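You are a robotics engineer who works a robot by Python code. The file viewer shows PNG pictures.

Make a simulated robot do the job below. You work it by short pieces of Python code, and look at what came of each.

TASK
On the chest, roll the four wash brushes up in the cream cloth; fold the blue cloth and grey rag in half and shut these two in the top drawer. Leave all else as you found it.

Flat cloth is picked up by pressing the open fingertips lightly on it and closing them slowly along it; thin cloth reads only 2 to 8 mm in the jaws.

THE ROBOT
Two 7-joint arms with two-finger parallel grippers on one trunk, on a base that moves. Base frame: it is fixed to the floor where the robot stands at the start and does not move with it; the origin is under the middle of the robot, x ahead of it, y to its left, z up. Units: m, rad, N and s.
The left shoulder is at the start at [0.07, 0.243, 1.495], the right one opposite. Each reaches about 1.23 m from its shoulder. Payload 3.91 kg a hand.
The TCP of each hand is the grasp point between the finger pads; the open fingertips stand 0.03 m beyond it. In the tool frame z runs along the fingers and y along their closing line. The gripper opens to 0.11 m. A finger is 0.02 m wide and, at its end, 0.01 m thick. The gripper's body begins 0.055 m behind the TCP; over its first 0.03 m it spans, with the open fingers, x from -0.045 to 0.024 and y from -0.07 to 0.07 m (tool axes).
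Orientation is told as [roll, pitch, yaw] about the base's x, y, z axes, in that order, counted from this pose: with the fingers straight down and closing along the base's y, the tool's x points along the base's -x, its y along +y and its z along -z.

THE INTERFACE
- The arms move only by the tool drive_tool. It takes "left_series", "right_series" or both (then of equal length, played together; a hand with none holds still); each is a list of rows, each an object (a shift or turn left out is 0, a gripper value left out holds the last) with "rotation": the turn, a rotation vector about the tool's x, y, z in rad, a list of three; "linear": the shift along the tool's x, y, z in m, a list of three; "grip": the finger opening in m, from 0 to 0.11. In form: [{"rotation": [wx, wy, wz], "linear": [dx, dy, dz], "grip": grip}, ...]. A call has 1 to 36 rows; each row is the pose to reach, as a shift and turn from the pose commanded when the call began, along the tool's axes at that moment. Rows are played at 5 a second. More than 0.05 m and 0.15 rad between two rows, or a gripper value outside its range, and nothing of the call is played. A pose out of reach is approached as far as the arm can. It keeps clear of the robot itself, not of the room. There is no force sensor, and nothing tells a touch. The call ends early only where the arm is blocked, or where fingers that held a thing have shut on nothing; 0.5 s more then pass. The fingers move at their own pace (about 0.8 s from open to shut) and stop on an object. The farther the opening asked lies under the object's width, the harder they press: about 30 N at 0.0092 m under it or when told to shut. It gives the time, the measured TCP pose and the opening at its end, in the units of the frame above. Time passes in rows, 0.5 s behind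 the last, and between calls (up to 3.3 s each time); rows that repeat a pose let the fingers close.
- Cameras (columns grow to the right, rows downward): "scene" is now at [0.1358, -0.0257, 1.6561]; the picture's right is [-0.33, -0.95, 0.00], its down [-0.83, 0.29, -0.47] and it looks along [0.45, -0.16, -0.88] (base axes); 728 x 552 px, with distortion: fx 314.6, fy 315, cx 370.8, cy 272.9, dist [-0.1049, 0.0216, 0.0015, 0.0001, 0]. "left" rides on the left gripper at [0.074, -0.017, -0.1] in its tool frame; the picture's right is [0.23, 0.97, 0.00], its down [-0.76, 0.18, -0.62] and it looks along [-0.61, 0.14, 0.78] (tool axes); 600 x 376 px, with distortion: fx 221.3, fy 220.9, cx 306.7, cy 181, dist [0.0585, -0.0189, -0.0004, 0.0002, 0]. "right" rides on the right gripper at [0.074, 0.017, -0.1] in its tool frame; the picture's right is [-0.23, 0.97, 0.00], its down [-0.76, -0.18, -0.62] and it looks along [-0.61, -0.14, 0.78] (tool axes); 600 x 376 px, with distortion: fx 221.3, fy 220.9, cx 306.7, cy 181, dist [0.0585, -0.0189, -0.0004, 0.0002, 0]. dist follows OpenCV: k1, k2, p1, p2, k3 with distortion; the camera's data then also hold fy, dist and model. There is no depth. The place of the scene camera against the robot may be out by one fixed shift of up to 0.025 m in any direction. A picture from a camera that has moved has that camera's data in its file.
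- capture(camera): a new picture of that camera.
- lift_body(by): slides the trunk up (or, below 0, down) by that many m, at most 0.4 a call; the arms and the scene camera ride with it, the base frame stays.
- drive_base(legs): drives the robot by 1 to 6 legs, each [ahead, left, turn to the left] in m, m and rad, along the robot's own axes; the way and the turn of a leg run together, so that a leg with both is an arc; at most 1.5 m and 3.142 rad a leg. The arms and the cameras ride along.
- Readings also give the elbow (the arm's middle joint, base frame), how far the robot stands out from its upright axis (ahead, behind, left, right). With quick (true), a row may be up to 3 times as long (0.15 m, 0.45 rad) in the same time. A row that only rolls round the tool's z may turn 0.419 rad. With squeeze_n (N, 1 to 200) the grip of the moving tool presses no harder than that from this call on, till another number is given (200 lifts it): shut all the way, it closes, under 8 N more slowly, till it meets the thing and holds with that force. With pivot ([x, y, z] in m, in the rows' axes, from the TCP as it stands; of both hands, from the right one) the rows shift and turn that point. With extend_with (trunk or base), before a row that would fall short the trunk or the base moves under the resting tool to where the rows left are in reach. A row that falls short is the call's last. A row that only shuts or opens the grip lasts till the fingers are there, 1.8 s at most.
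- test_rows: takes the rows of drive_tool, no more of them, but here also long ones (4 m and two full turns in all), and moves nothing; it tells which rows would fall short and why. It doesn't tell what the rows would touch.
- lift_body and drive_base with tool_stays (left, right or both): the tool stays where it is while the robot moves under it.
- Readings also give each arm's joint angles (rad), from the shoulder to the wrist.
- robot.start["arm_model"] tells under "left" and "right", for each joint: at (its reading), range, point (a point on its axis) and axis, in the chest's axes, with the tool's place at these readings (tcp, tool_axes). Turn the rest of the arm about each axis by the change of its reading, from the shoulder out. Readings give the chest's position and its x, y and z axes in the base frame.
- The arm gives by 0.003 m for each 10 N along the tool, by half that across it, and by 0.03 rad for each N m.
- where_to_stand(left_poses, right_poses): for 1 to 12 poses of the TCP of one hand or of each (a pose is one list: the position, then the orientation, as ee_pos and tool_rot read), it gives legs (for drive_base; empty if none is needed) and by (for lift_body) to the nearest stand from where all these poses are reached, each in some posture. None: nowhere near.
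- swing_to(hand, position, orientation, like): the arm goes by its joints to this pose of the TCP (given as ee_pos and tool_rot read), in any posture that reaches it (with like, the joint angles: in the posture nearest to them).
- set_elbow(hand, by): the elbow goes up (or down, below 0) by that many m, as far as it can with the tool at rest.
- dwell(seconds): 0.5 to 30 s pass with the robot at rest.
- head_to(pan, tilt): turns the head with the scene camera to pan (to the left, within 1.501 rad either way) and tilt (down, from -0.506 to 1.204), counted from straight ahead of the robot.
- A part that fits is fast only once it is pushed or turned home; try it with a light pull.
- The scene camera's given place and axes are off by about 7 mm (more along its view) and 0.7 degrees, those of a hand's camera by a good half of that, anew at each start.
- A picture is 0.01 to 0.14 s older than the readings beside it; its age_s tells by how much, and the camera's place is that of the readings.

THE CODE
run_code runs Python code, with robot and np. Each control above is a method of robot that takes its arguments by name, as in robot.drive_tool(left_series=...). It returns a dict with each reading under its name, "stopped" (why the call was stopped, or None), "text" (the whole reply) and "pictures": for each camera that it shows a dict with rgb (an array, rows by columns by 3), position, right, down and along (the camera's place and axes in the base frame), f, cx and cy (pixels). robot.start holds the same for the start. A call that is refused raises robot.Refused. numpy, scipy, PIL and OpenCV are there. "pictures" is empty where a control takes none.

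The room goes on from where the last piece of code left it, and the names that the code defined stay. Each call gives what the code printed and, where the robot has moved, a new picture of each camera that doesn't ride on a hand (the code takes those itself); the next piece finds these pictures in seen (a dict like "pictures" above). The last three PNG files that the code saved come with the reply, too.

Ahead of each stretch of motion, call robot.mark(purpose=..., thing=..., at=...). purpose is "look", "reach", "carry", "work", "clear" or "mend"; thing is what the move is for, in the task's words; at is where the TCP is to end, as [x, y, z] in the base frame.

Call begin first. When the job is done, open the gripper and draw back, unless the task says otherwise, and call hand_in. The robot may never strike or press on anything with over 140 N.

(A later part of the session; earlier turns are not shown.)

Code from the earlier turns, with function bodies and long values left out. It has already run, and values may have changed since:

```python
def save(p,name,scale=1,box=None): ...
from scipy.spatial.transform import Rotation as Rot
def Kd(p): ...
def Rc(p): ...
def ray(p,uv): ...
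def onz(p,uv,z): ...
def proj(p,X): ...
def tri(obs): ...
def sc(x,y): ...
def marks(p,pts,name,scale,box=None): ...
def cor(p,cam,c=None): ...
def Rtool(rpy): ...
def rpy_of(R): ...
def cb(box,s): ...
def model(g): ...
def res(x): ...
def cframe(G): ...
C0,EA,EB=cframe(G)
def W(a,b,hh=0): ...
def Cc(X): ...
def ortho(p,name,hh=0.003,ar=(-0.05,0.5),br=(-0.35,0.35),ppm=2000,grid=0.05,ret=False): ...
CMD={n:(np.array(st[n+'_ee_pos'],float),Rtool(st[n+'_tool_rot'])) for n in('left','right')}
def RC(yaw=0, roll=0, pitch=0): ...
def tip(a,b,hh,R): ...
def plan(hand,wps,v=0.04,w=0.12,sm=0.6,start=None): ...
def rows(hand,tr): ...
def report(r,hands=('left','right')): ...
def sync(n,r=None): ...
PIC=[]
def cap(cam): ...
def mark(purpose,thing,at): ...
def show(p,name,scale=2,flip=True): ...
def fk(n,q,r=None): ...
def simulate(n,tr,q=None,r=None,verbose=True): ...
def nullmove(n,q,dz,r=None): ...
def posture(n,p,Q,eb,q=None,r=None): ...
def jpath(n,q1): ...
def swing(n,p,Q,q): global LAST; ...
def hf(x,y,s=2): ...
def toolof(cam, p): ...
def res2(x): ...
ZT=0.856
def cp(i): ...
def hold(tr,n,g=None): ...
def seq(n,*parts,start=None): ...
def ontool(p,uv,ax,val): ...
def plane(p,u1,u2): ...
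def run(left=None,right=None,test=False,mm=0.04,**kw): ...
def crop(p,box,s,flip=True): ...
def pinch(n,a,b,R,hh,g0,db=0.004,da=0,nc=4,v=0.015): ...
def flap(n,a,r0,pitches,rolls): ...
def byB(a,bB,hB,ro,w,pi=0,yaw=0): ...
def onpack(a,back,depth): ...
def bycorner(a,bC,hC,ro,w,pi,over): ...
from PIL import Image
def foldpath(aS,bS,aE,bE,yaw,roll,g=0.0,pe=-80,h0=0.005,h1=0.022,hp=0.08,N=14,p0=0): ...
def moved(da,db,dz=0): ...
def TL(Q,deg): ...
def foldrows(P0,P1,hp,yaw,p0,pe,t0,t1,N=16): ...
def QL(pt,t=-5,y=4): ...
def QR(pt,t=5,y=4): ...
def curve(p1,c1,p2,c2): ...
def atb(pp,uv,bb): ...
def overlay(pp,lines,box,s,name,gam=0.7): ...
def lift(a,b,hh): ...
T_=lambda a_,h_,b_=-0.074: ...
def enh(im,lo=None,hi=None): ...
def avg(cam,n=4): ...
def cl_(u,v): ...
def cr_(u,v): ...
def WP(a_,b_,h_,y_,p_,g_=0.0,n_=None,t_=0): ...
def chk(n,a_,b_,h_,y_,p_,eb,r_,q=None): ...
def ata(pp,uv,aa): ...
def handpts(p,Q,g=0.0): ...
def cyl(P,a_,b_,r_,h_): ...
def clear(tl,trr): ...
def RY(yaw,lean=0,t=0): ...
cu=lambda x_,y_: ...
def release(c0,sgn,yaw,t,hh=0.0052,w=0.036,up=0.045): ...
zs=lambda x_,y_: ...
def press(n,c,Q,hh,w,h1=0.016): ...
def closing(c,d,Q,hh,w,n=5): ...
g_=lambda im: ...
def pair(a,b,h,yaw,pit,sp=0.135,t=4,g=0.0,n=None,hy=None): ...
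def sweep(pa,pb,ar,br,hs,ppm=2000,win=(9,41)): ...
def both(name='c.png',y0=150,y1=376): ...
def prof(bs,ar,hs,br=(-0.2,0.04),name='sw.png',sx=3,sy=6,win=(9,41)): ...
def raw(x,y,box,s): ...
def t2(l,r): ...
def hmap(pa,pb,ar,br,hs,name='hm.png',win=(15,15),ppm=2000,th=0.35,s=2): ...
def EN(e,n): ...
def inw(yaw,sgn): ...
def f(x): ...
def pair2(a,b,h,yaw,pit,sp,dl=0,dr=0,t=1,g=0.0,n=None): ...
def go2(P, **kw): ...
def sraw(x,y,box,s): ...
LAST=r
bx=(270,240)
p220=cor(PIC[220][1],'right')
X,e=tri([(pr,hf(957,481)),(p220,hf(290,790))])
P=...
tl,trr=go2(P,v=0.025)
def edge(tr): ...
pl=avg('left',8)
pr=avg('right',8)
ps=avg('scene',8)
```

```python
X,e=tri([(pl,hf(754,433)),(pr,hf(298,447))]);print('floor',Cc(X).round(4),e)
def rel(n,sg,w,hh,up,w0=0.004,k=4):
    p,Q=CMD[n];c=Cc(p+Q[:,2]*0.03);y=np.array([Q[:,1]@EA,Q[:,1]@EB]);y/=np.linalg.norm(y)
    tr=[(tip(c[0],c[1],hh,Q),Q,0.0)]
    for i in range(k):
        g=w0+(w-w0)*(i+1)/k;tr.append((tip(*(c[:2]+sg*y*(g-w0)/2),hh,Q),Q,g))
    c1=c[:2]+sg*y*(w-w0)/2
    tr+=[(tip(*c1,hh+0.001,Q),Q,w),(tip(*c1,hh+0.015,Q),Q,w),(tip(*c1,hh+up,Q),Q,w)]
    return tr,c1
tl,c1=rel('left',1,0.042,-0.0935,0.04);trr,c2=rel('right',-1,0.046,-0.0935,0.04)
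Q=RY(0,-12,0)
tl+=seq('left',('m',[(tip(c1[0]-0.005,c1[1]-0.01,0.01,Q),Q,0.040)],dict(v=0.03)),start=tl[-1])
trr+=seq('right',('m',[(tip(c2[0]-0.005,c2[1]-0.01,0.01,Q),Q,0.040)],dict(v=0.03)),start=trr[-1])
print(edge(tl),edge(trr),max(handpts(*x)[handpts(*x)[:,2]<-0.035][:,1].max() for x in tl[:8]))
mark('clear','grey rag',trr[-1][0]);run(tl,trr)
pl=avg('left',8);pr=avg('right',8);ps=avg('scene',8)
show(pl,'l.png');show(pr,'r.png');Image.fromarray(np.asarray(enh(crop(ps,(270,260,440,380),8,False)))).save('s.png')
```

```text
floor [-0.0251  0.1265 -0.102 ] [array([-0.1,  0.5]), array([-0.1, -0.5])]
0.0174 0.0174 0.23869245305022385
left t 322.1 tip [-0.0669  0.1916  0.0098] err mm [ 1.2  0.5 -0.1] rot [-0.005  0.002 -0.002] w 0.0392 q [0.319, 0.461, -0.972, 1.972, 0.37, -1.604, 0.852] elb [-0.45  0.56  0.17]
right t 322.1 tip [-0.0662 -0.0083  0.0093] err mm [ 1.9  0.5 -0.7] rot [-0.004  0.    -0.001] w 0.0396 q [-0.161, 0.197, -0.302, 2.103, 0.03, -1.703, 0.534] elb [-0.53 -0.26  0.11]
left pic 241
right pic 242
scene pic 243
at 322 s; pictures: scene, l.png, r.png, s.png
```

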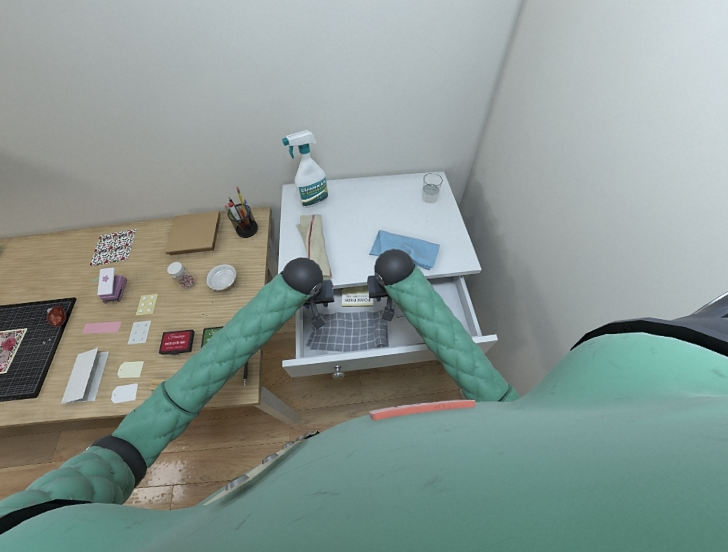

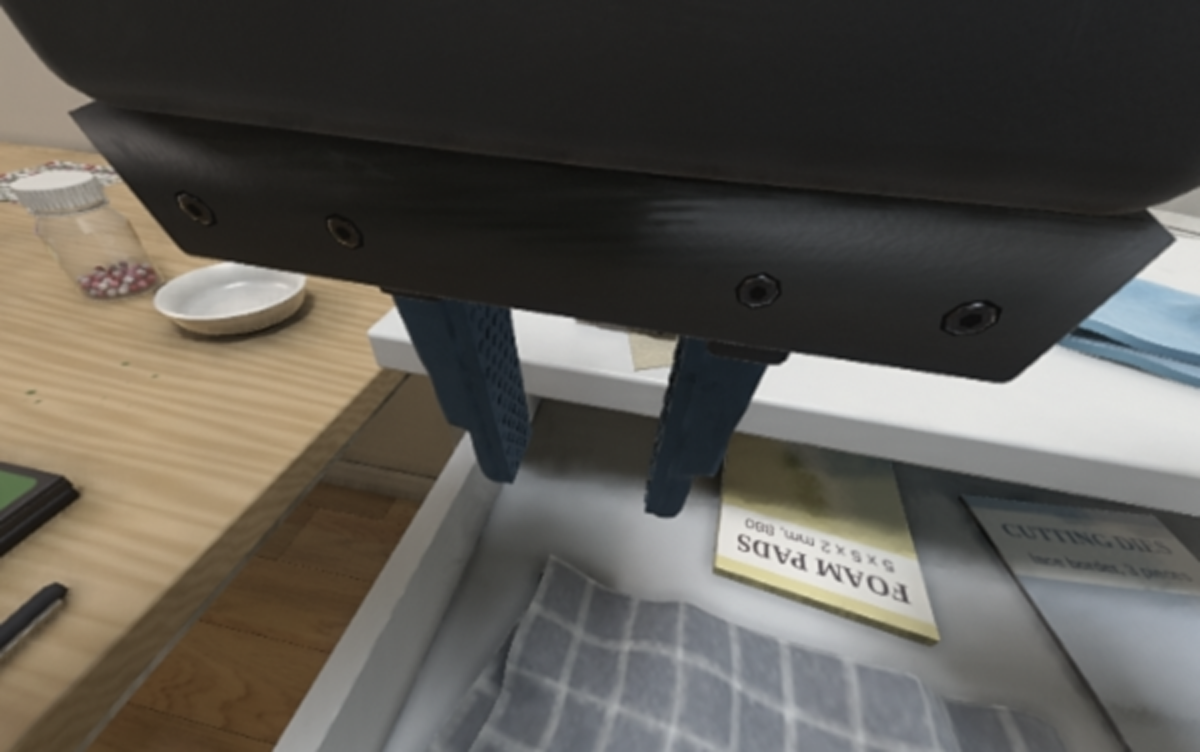

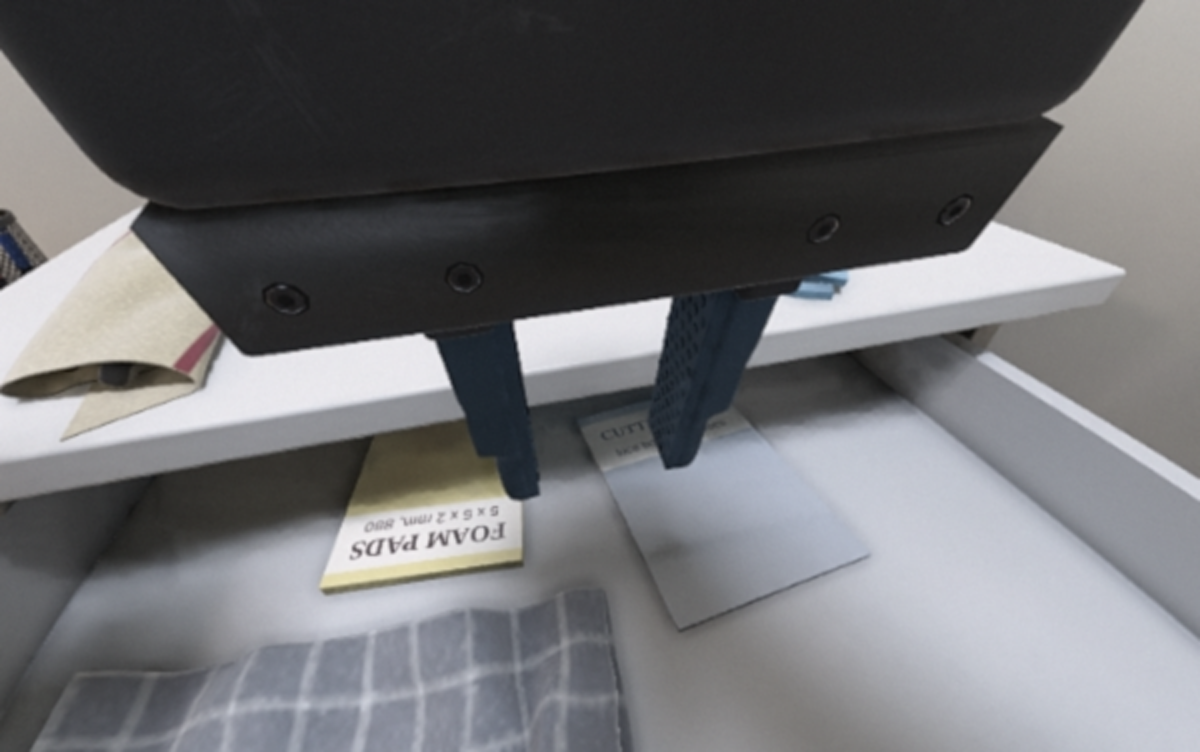

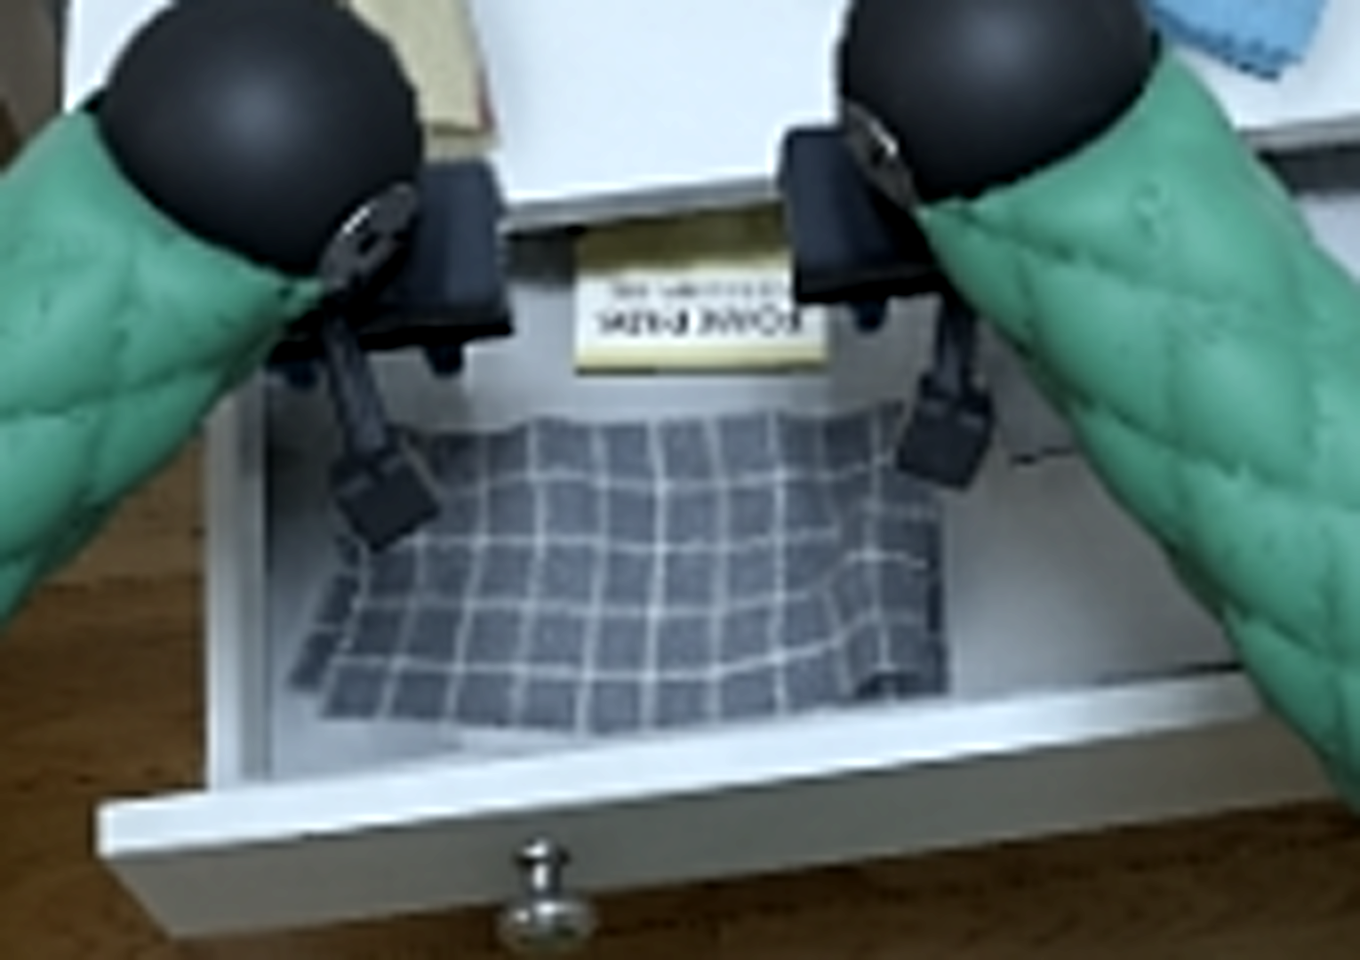

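```python
ortho(ps,'os.png',hh=-0.097,ar=(-0.22,0.02),br=(-0.1,0.28),ppm=3000,grid=0.02)
Qh=RY(-23,-4,0)
tl=seq('left',('m',[(tip(-0.03,0.14,0.07,RY(-6,-14,0)),RY(-6,-14,0),0.038),(tip(0.10,0.0,0.07,RY(-18,-8,0)),RY(-18,-8,0),0.038),(tip(0.16,-0.03,0.05,Qh),Qh,0.038)],dict(v=0.035)))
trr=seq('right',('m',[(tip(-0.04,-0.05,0.06,RY(-8,-16,0)),RY(-8,-16,0),0.038),(tip(0.05,-0.16,0.06,RY(-20,-9,0)),RY(-20,-9,0),0.038),(tip(0.09,-0.175,0.05,Qh),Qh,0.038)],dict(v=0.028)))
print(len(tl),len(trr));clear(tl,trr);o=simulate('right',trr);ol=simulate('left',tl)
W2=[(0.095,-0.175,0.008,-23,0),(0.07,-0.18,0.10,-18,-14),(-0.06,-0.195,0.08,-5,-22),(-0.09,-0.198,-0.02,0,-10),(-0.098,-0.198,-0.09,0,-3)]
t2_=seq('right',('m',[(tip(a,b,h,RY(y,p)),RY(y,p),0) for a,b,h,y,p in W2]),start=trr[-1])
o2=simulate('right',t2_,q=o[-1][0])
for x in o2: print(x[0].round(2),x[1].round(3))
```

```text
12 11
{'glass': np.float64(0.167), 'bottle': np.float64(0.191), 'hands': np.float64(0.041)}
right sim end q [ 0.1   0.22  0.03  1.85  0.19 -1.89  0.6 ] elbow [-0.392 -0.261  0.118] min b -0.269 min h 0.107 max err 0.0001 margin [1.   0.6  2.3  0.37 2.67 0.11 2.4 ]
left sim end q [ 0.73 -0.05 -1.06  1.24  0.58 -1.6   0.42] elbow [-0.21   0.328  0.251] min b 0.328 min h 0.174 max err 0.0001 margin [1.51 0.35 1.5  0.55 2.28 0.32 2.18]
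right sim end q [-0.31  0.34 -0.04  1.96  0.29 -1.57  0.34] elbow [-0.585 -0.355  0.141] min b -0.364 min h 0.117 max err 0.0001 margin [0.82 0.62 2.52 0.27 2.57 0.14 2.42]
[ 0.1   0.22  0.04  1.8   0.2  -1.87  0.59] [-0.391 -0.259  0.118]
[ 0.08  0.23  0.03  1.85  0.19 -1.86  0.58] [-0.401 -0.267  0.117]
[ 0.05  0.25  0.02  1.95  0.17 -1.85  0.57] [-0.416 -0.28   0.118]
[-0.    0.27  0.01  2.05  0.16 -1.82  0.55] [-0.44  -0.295  0.118]
[-0.09  0.29  0.01  2.12  0.17 -1.77  0.52] [-0.48  -0.313  0.12 ]
[-0.18  0.31  0.02  2.19  0.17 -1.7   0.49] [-0.525 -0.331  0.126]
[-0.27  0.33  0.02  2.24  0.18 -1.62  0.46] [-0.569 -0.349  0.136]
[-0.32  0.34  0.02  2.24  0.2  -1.58  0.43] [-0.592 -0.359  0.144]
[-0.33  0.34  0.01  2.18  0.23 -1.58  0.4 ] [-0.597 -0.363  0.146]
[-0.33  0.35 -0.01  2.11  0.26 -1.58  0.37] [-0.597 -0.364  0.147]
[-0.32  0.34 -0.02  2.04  0.28 -1.57  0.35] [-0.592 -0.361  0.145]
[-0.31  0.34 -0.04  1.98  0.29 -1.57  0.34] [-0.587 -0.357  0.142]
[-0.31  0.34 -0.04  1.96  0.29 -1.57  0.34] [-0.585 -0.355  0.141]
at 322 s; pictures: os.png
```

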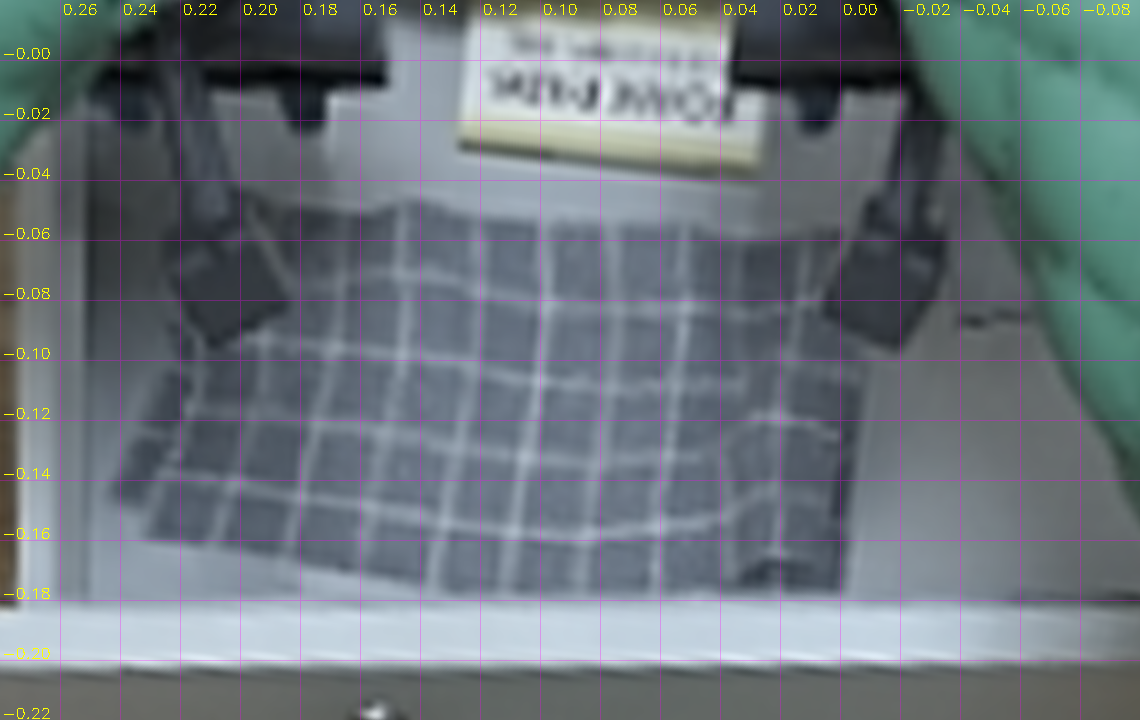

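```python
Qm=RY(-12,-16,0)
trr=seq('right',('m',[(tip(-0.05,-0.04,0.055,RY(-6,-15,0)),RY(-6,-15,0),0.038),(tip(-0.02,-0.10,0.075,Qm),Qm,0.038)],dict(v=0.016)))
print(len(tl),len(trr));clear(tl,trr);o=simulate('right',trr)
pR=tip(0.09,-0.175,0.05,Qh);q1,err=posture('right',pR,Qh,-0.165,q=o[-1][0]);print(q1.round(2),err)
for s in np.linspace(0,1,6):
    t,Rt,pts,_=fk('right',o[-1][0]+s*(q1-o[-1][0]),LAST);print('  tip',Cc(t+.03*Rt[:,2]).round(3),'elb',Cc(pts[3]).round(3),end=' ');clear([tl[-1]],[(t,Rt,0.038)])
o2=simulate('right',t2_,q=q1)
```

```text
12 9
{'glass': np.float64(0.167), 'bottle': np.float64(0.191), 'hands': np.float64(0.027)}
right sim end q [-0.12  0.22 -0.13  2.17  0.06 -1.77  0.59] elbow [-0.507 -0.278  0.11 ] min b -0.278 min h 0.108 max err 0.0002 margin [1.   0.6  2.28 0.35 2.81 0.23 2.41]
[ 0.12  0.03  0.19  1.85 -0.02 -1.91  0.38] 1.9722240474506055e-06
  tip [-0.02  -0.1    0.075] elb [-0.507 -0.278  0.11 ] {'glass': np.float64(0.167), 'bottle': np.float64(0.191), 'hands': np.float64(0.044)}
  tip [ 0.009 -0.12   0.072] elb [-0.485 -0.256  0.106] {'glass': np.float64(0.167), 'bottle': np.float64(0.191), 'hands': np.float64(0.046)}
  tip [ 0.035 -0.139  0.068] elb [-0.463 -0.233  0.103] {'glass': np.float64(0.167), 'bottle': np.float64(0.191), 'hands': np.float64(0.034)}
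  tip [ 0.057 -0.154  0.063] elb [-0.441 -0.211  0.103] {'glass': np.float64(0.167), 'bottle': np.float64(0.191), 'hands': np.float64(0.035)}
  tip [ 0.075 -0.167  0.057] elb [-0.419 -0.188  0.104] {'glass': np.float64(0.167), 'bottle': np.float64(0.191), 'hands': np.float64(0.038)}
  tip [ 0.09  -0.175  0.05 ] elb [-0.398 -0.165  0.107] {'glass': np.float64(0.167), 'bottle': np.float64(0.191), 'hands': np.float64(0.042)}
right sim end q [-0.3   0.12  0.13  1.96  0.14 -1.62  0.11] elbow [-0.608 -0.247  0.115] min b -0.249 min h 0.099 max err 0.0001 margin [0.83 0.43 2.37 0.27 2.72 0.12 2.63]
at 322 s; pictures: none, as the robot has not moved
```

```python
mark('reach','blue cloth',pR);run(tl,trr);swing('right',pR,Qh,q1)
pl=avg('left',8);pr=avg('right',8)
ortho(pr,'or.png',hh=0.014,ar=(0.0,0.24),br=(-0.26,0.06),ppm=3500,grid=0.02)
ortho(pl,'ol.png',hh=0.014,ar=(0.0,0.24),br=(-0.26,0.06),ppm=3500,grid=0.02)
Image.fromarray(np.vstack([np.asarray(enh(crop(pl,(150,140,600,376),2.8))),np.asarray(enh(crop(pr,(0,140,450,376),2.8)))])).save('c.png')
```

```text
left t 325.7 tip [ 0.1607 -0.0291  0.0495] err mm [ 0.9  0.8 -0.5] rot [-0.003 -0.001  0.002] w 0.0392 q [0.728, -0.035, -1.061, 1.278, 0.576, -1.616, 0.433] elb [-0.21  0.33  0.25]
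right t 325.7 tip [-0.019  -0.0981  0.0744] err mm [ 1.3  1.6 -0.6] rot [0.002 0.    0.003] w 0.0396 q [-0.131, 0.229, -0.138, 2.185, 0.054, -1.78, 0.6] elb [-0.51 -0.28  0.11]
right t 327.1 tip [ 0.0899 -0.1752  0.0496] err mm [-0.  -0.2 -0.4] rot [ 0.001  0.005 -0.003] w 0.0396 q [0.106, 0.028, 0.192, 1.881, -0.021, -1.923, 0.384] elb [-0.4  -0.16  0.11]
left pic 244
right pic 245
at 327 s; pictures: scene, or.png, ol.png, c.png
```

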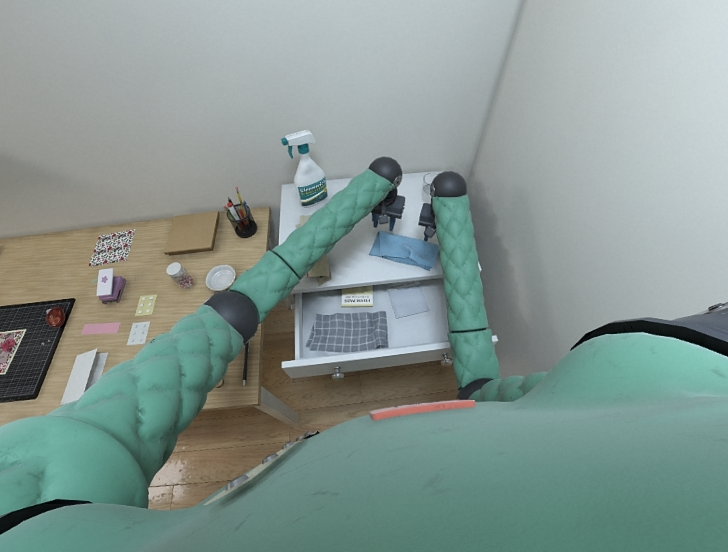

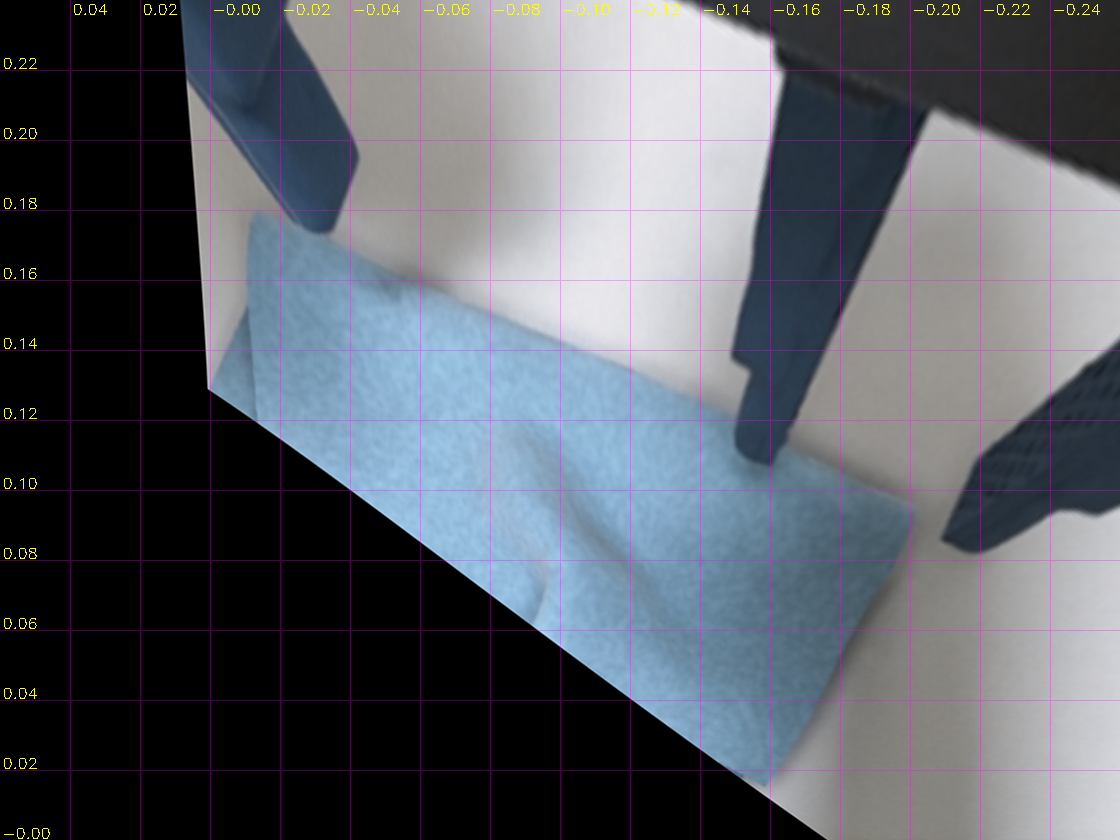

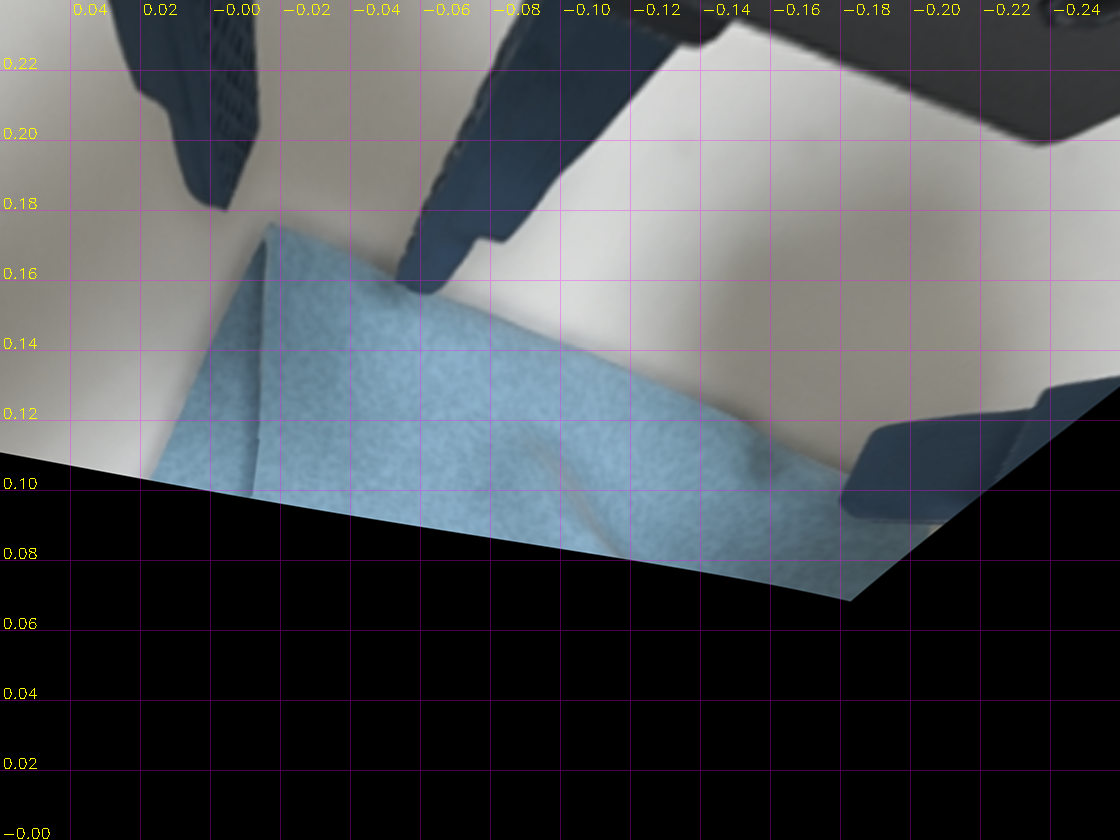

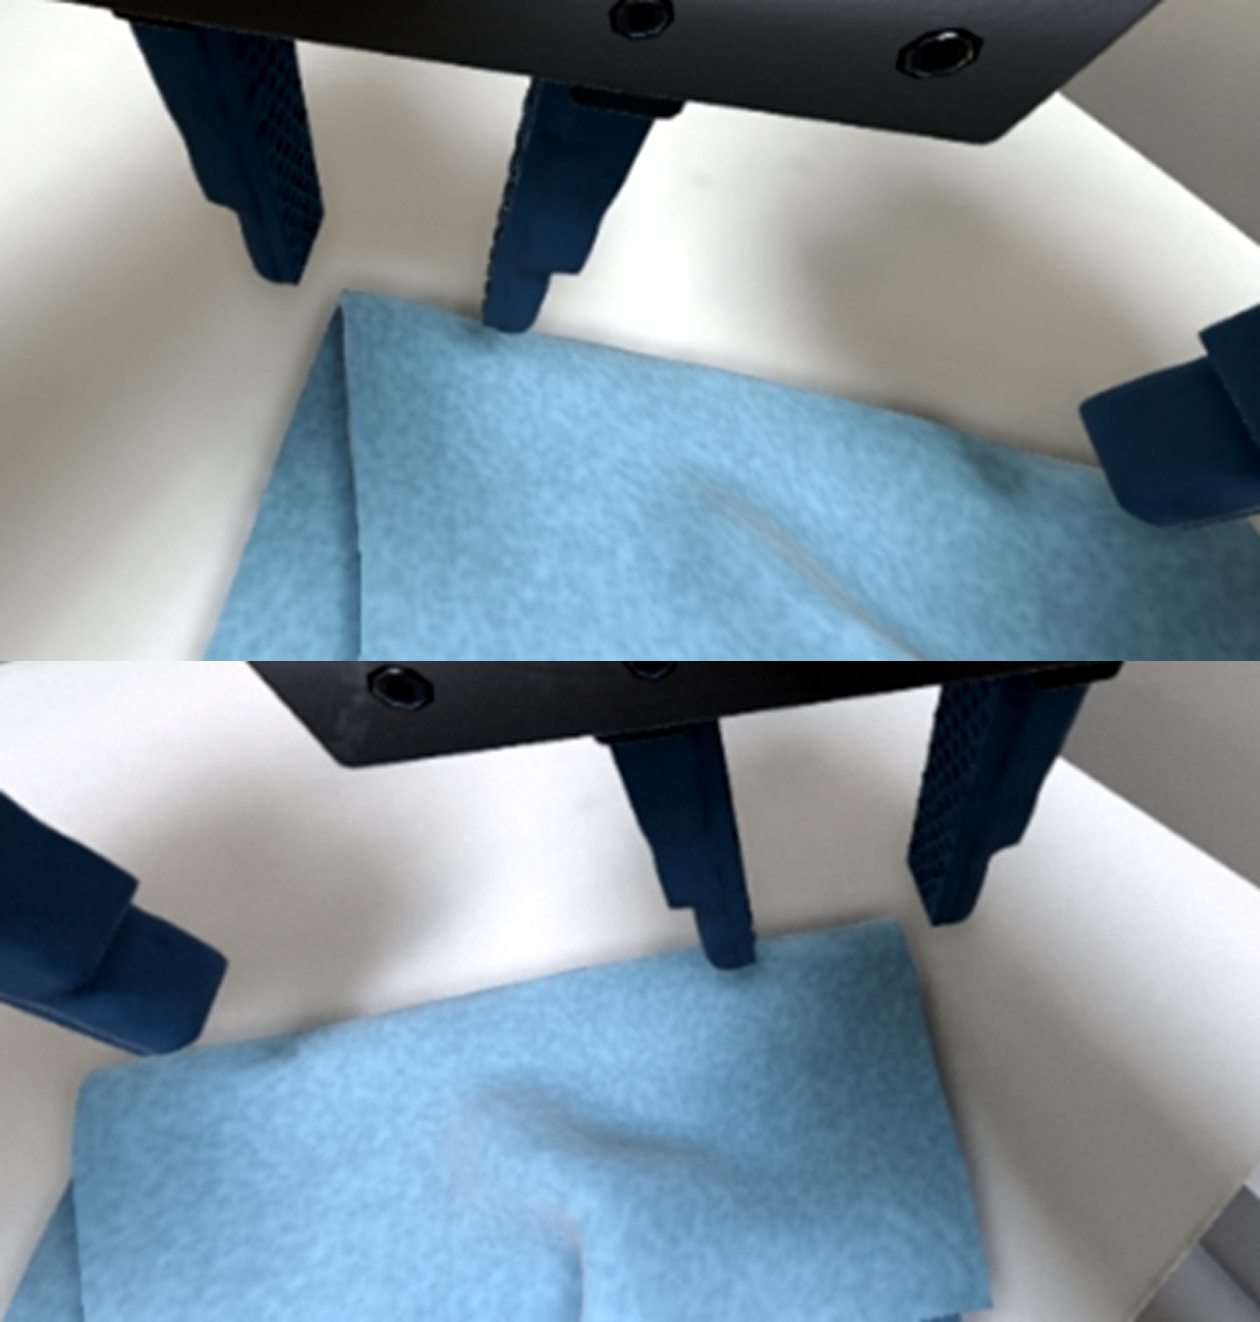

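```python
ya=-24;eL=inw(ya,1);nL=np.array([np.cos(np.radians(ya)),np.sin(np.radians(ya))]);w=0.038
cL=np.array([0.176,-0.016])-eL*0.018-nL*0.0075;cR=np.array([0.094,-0.201])+eL*0.018-nL*0.0075
Ql=RY(ya,0,-2);Qr=RY(ya,0,2);hh=0.0072
tl=press('left',cL,Ql,hh,w,0.022)+closing(cL,-eL*0.0145,Ql,hh,w);tl+=[tl[-1]]
trr=press('right',cR,Qr,hh,w,0.022)+closing(cR,eL*0.0145,Qr,hh,w);trr+=[trr[-1]]
clear(tl,trr);print(np.linalg.norm(cL-cR)-0.029)
mark('reach','blue cloth',trr[-1][0]);run(tl,trr,mm=0.02)
pl=avg('left',8);pr=avg('right',8)
Image.fromarray(np.vstack([np.asarray(enh(crop(pl,(150,140,600,376),2.8))),np.asarray(enh(crop(pr,(0,140,450,376),2.8)))])).save('c.png')
```

```text
{'glass': np.float64(0.147), 'bottle': np.float64(0.183), 'hands': np.float64(0.023)}
0.13735865280616164
left t 329.8 tip [ 0.1567 -0.0423  0.0094] err mm [0.9 0.2 2.2] rot [-0.001  0.003  0.   ] w 0.0038 q [0.719, -0.082, -1.059, 1.15, 0.607, -1.59, 0.375] elb [-0.21  0.31  0.25]
right t 329.8 tip [ 0.1011 -0.1683  0.0093] err mm [ 0.7 -0.3  2.1] rot [0.004 0.001 0.001] w 0.0112 q [0.129, 0.01, 0.222, 1.773, 0.021, -1.883, 0.384] elb [-0.39 -0.15  0.11]
left pic 246
right pic 247
at 330 s; pictures: scene, c.png
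```

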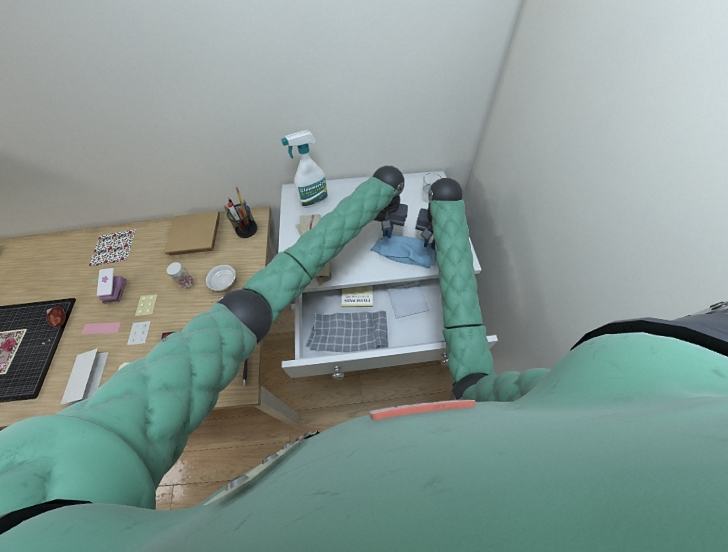

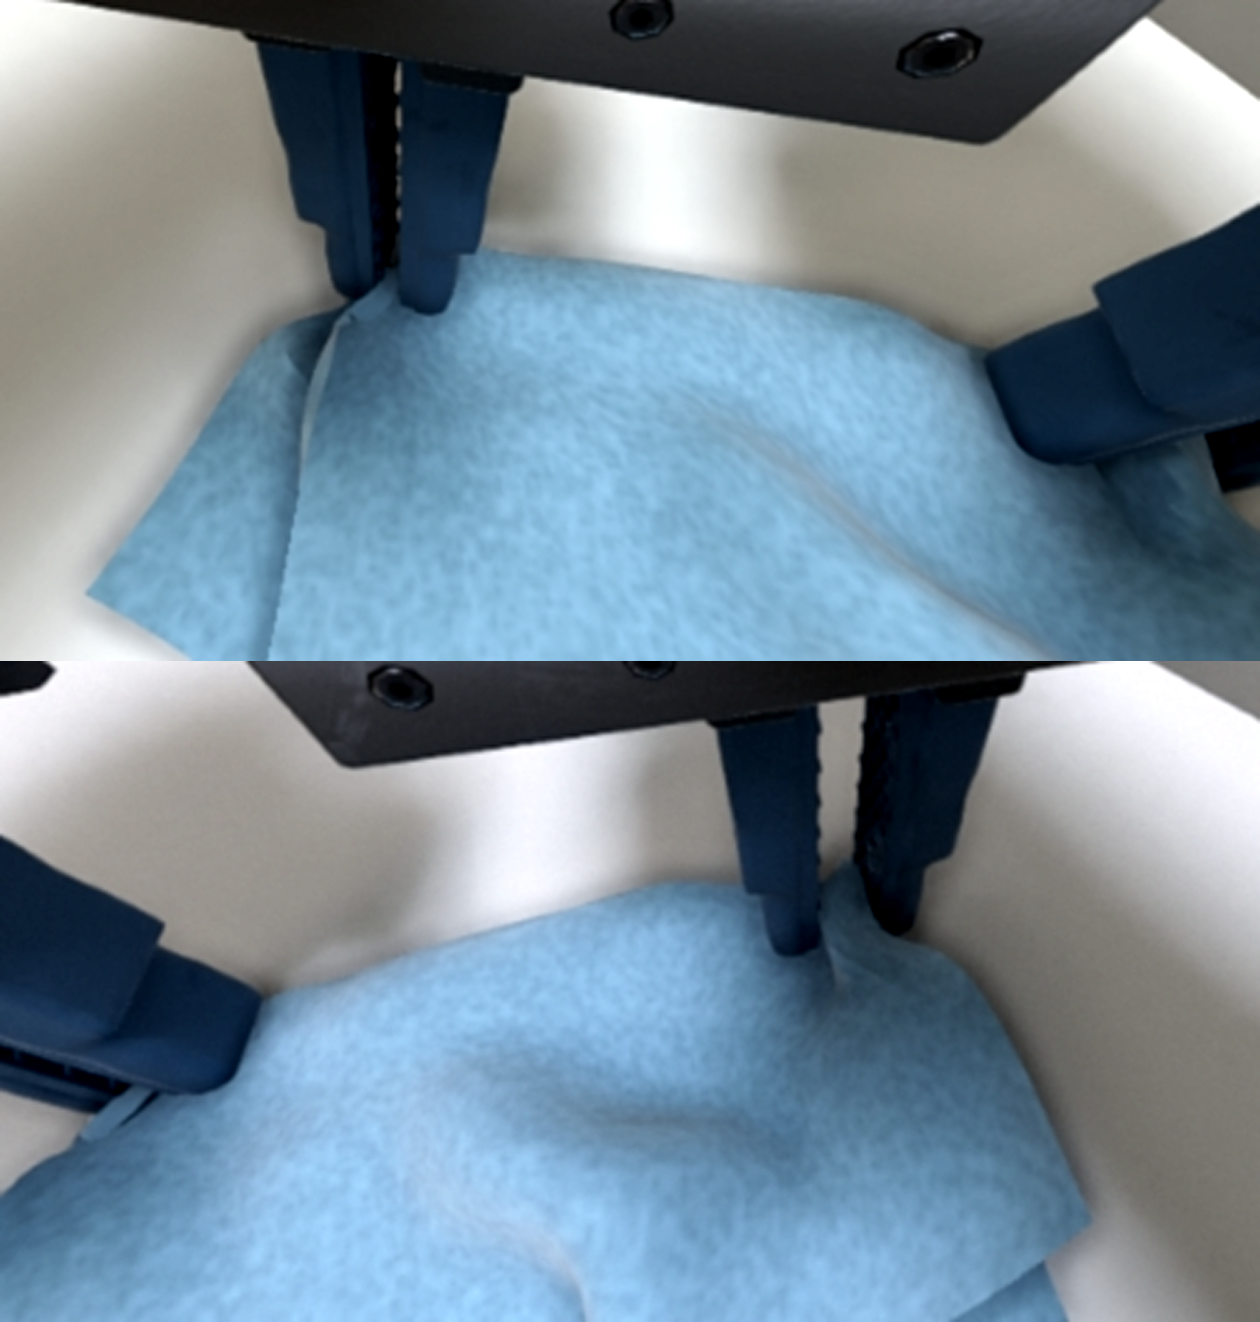

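```python
c0=(cL+cR)/2;print(c0)
P=[pair2(c0[0],c0[1],0.03,-24,-3,0.135,t=2,n=3),pair2(c0[0]-0.015,c0[1]-0.003,0.10,-20,-15,0.135,t=2,n=5)]
tl,trr=go2(P);clear(tl,trr)
mark('carry','blue cloth',tip(-0.098,-0.198,-0.09,RY(0)));run(tl,trr)
pl=avg('left',8);pr=avg('right',8);ps=avg('scene',8)
show(pl,'l.png');show(pr,'r.png');Image.fromarray(np.asarray(enh(crop(ps,(340,180,480,290),8,False)))).save('s.png')
```

```text
[ 0.1281 -0.1054]
{'glass': np.float64(0.149), 'bottle': np.float64(0.198), 'hands': np.float64(0.021)}
left t 332.4 tip [ 0.1366 -0.0445  0.0997] err mm [ 0.4  0.3 -0.3] rot [ 0.003 -0.002  0.003] w 0.0034 q [0.674, 0.023, -1.054, 1.508, 0.485, -1.573, 0.557] elb [-0.24  0.36  0.23]
right t 332.4 tip [ 0.0904 -0.172   0.0994] err mm [ 0.2 -0.2 -0.6] rot [-0.    -0.     0.004] w 0.011 q [0.061, 0.04, 0.161, 2.025, -0.031, -1.827, 0.351] elb [-0.43 -0.17  0.1 ]
left pic 248
right pic 249
scene pic 250
at 333 s; pictures: scene, l.png, r.png, s.png
```

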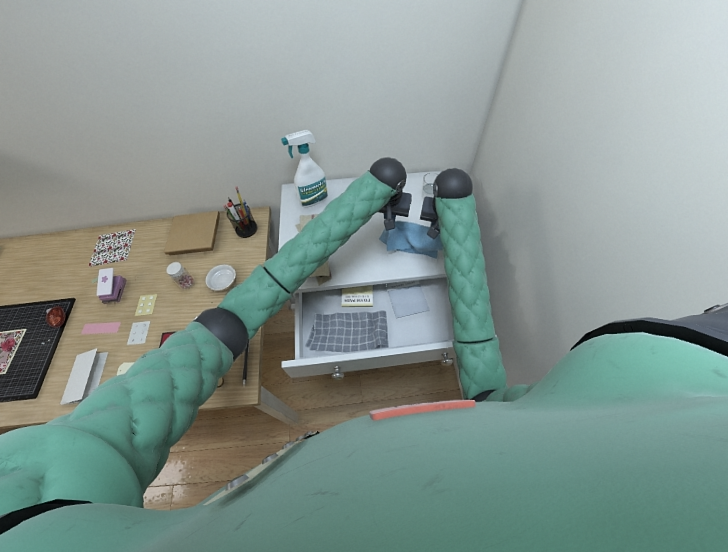

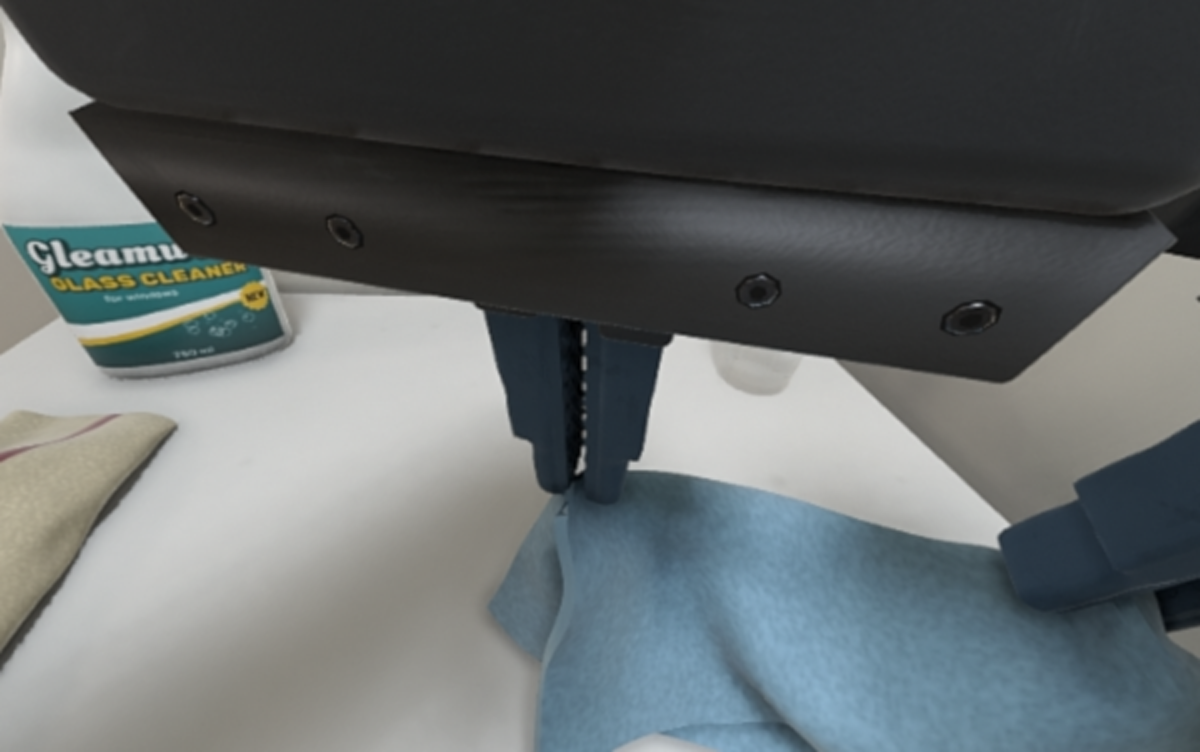

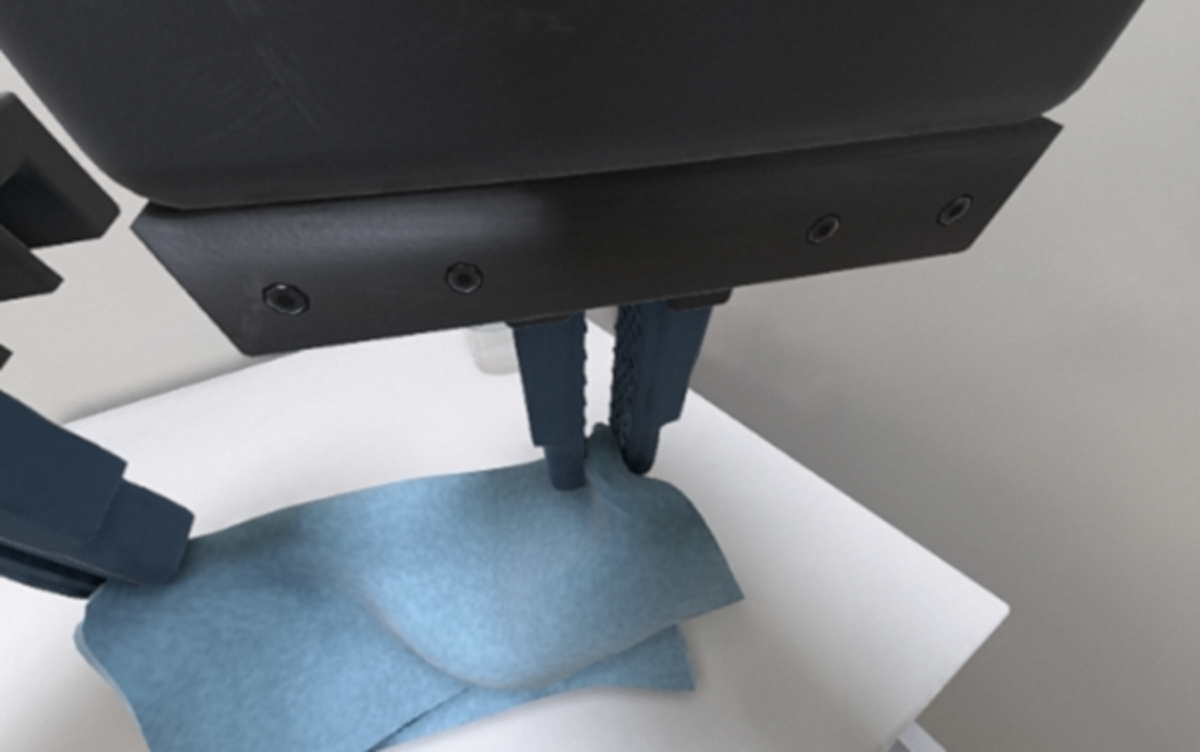

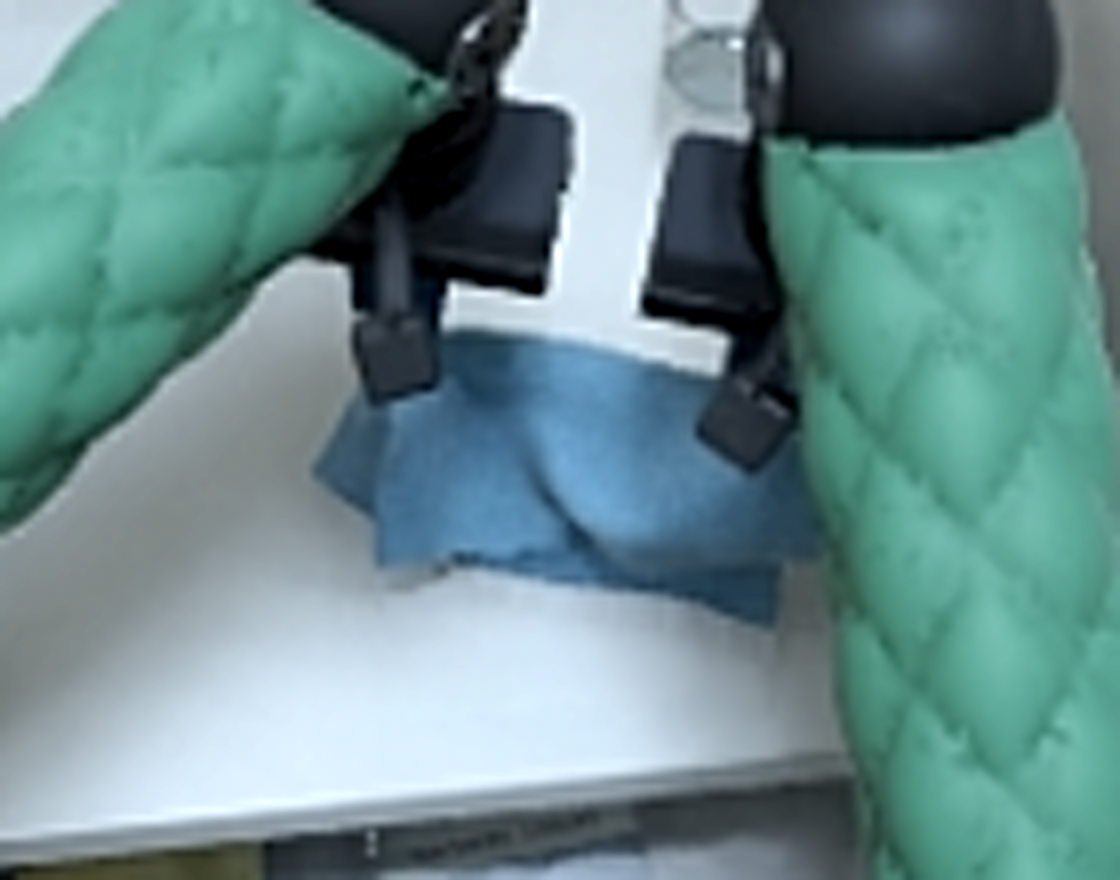

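```python
bx=(340,180)
for nm,obs in[('low L',[(pl,hf(489,607)),(ps,sraw(313,470,bx,8))]),('low R',[(pr,hf(693,688)),(ps,sraw(772,627,bx,8))]),('flap R',[(pr,hf(744,598)),(ps,sraw(825,558,bx,8))])]:
    X,e=tri(obs);print(nm,Cc(X).round(4),e)
for h in(0.01,0.03,0.05): print('flap L',Cc(onz(ps,sraw(376,566,bx,8),ZT+h)).round(3),'lowL',Cc(onz(pl,hf(489,607),ZT+h)).round(3),'lowR',Cc(onz(pr,hf(693,688),ZT+h)).round(3),'flapR',Cc(onz(pr,hf(744,598),ZT+h)).round(3))
hs=np.arange(0.0,0.12,0.002);ar=(0.02,0.16);br=(-0.2,0.0)
H,M=hmap(pl,pr,ar,br,hs,win=(13,13),s=3)
```

```text
low L [ 0.1351 -0.0127  0.022 ] [array([0.1, 0.1]), array([0., 0.])]
low R [ 0.0419 -0.1759  0.0192] [array([-0.9,  0.7]), array([-0.3,  0. ])]
flap R [ 0.0397 -0.1893  0.0665] [array([ 1.3, -2.7]), array([ 0.5, -0.4])]
flap L [ 0.095 -0.032  0.01 ] lowL [ 0.141 -0.012  0.01 ] lowR [ 0.044 -0.178  0.01 ] flapR [ 0.057 -0.219  0.01 ]
flap L [ 0.08  -0.029  0.03 ] lowL [ 0.131 -0.013  0.03 ] lowR [ 0.039 -0.172  0.03 ] flapR [ 0.051 -0.209  0.03 ]
flap L [ 0.066 -0.026  0.05 ] lowL [ 0.121 -0.014  0.05 ] lowR [ 0.035 -0.166  0.05 ] flapR [ 0.045 -0.199  0.05 ]
at 333 s; pictures: hm.png
```

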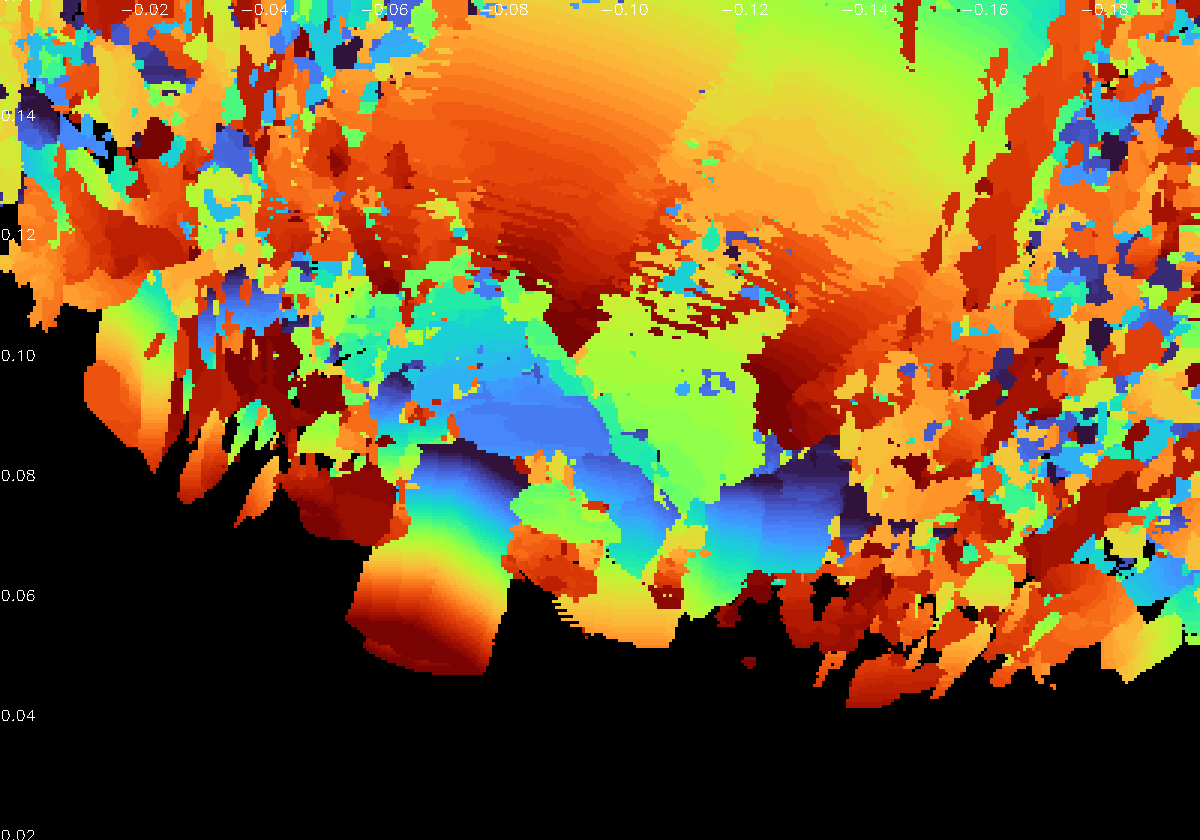

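```python
def pair3(a,b,h,yaw,pit,sp,yl,yr,tl_,tr_,g=0.0,n=None):
    y=np.radians(yaw);d=np.array([-np.sin(y),np.cos(y)])*sp/2
    Ql=RC(yaw=0,pitch=0);mk=lambda yy,t: TL(Rot.from_euler('z',yaw,degrees=True).as_matrix()@RC(yaw=yy-yaw,pitch=pit),t)
    Ql=mk(yl,-tl_);Qr=mk(yr,tr_)
    L=(tip(a+d[0],b+d[1],h,Ql),Ql,g);R=(tip(a-d[0],b-d[1],h,Qr),Qr,g)
    return (L,R) if n is None else (L+(n,),R+(n,))
P=[pair3(0.06,-0.116,0.118,-13,-22,0.134,-20,-15,6,3,n=3),pair3(-0.06,-0.127,0.10,-3,-28,0.134,-20,-8,10,3),pair3(-0.125,-0.128,0.035,0,-28,0.134,-20,-6,10,3),pair3(-0.145,-0.128,0.0,0,-26,0.134,-20,-6,10,3,n=2)]
tl,trr=go2(P,v=0.03);print(len(tl));clear(tl,trr);run(tl,trr,test=True)
```

```text
14
{'glass': np.float64(0.21), 'bottle': np.float64(0.24), 'hands': np.float64(0.022)}
left sim end q [ 0.33  0.22 -1.32  1.92  0.08 -1.47  0.8 ] elbow [-0.42   0.433  0.136] min b 0.369 min h 0.136 max err 0.0002 margin [1.48 0.45 1.25 0.56 2.39 0.45 2.2 ]
right sim end q [-0.55  0.03  0.19  2.26  0.15 -1.26  0.14] elbow [-0.741 -0.227  0.158] min b -0.229 min h 0.097 max err 0.0 margin [0.6  0.43 2.37 0.18 2.71 0.21 2.67]
14 rows: every row is in reach
at 333 s; pictures: scene
```

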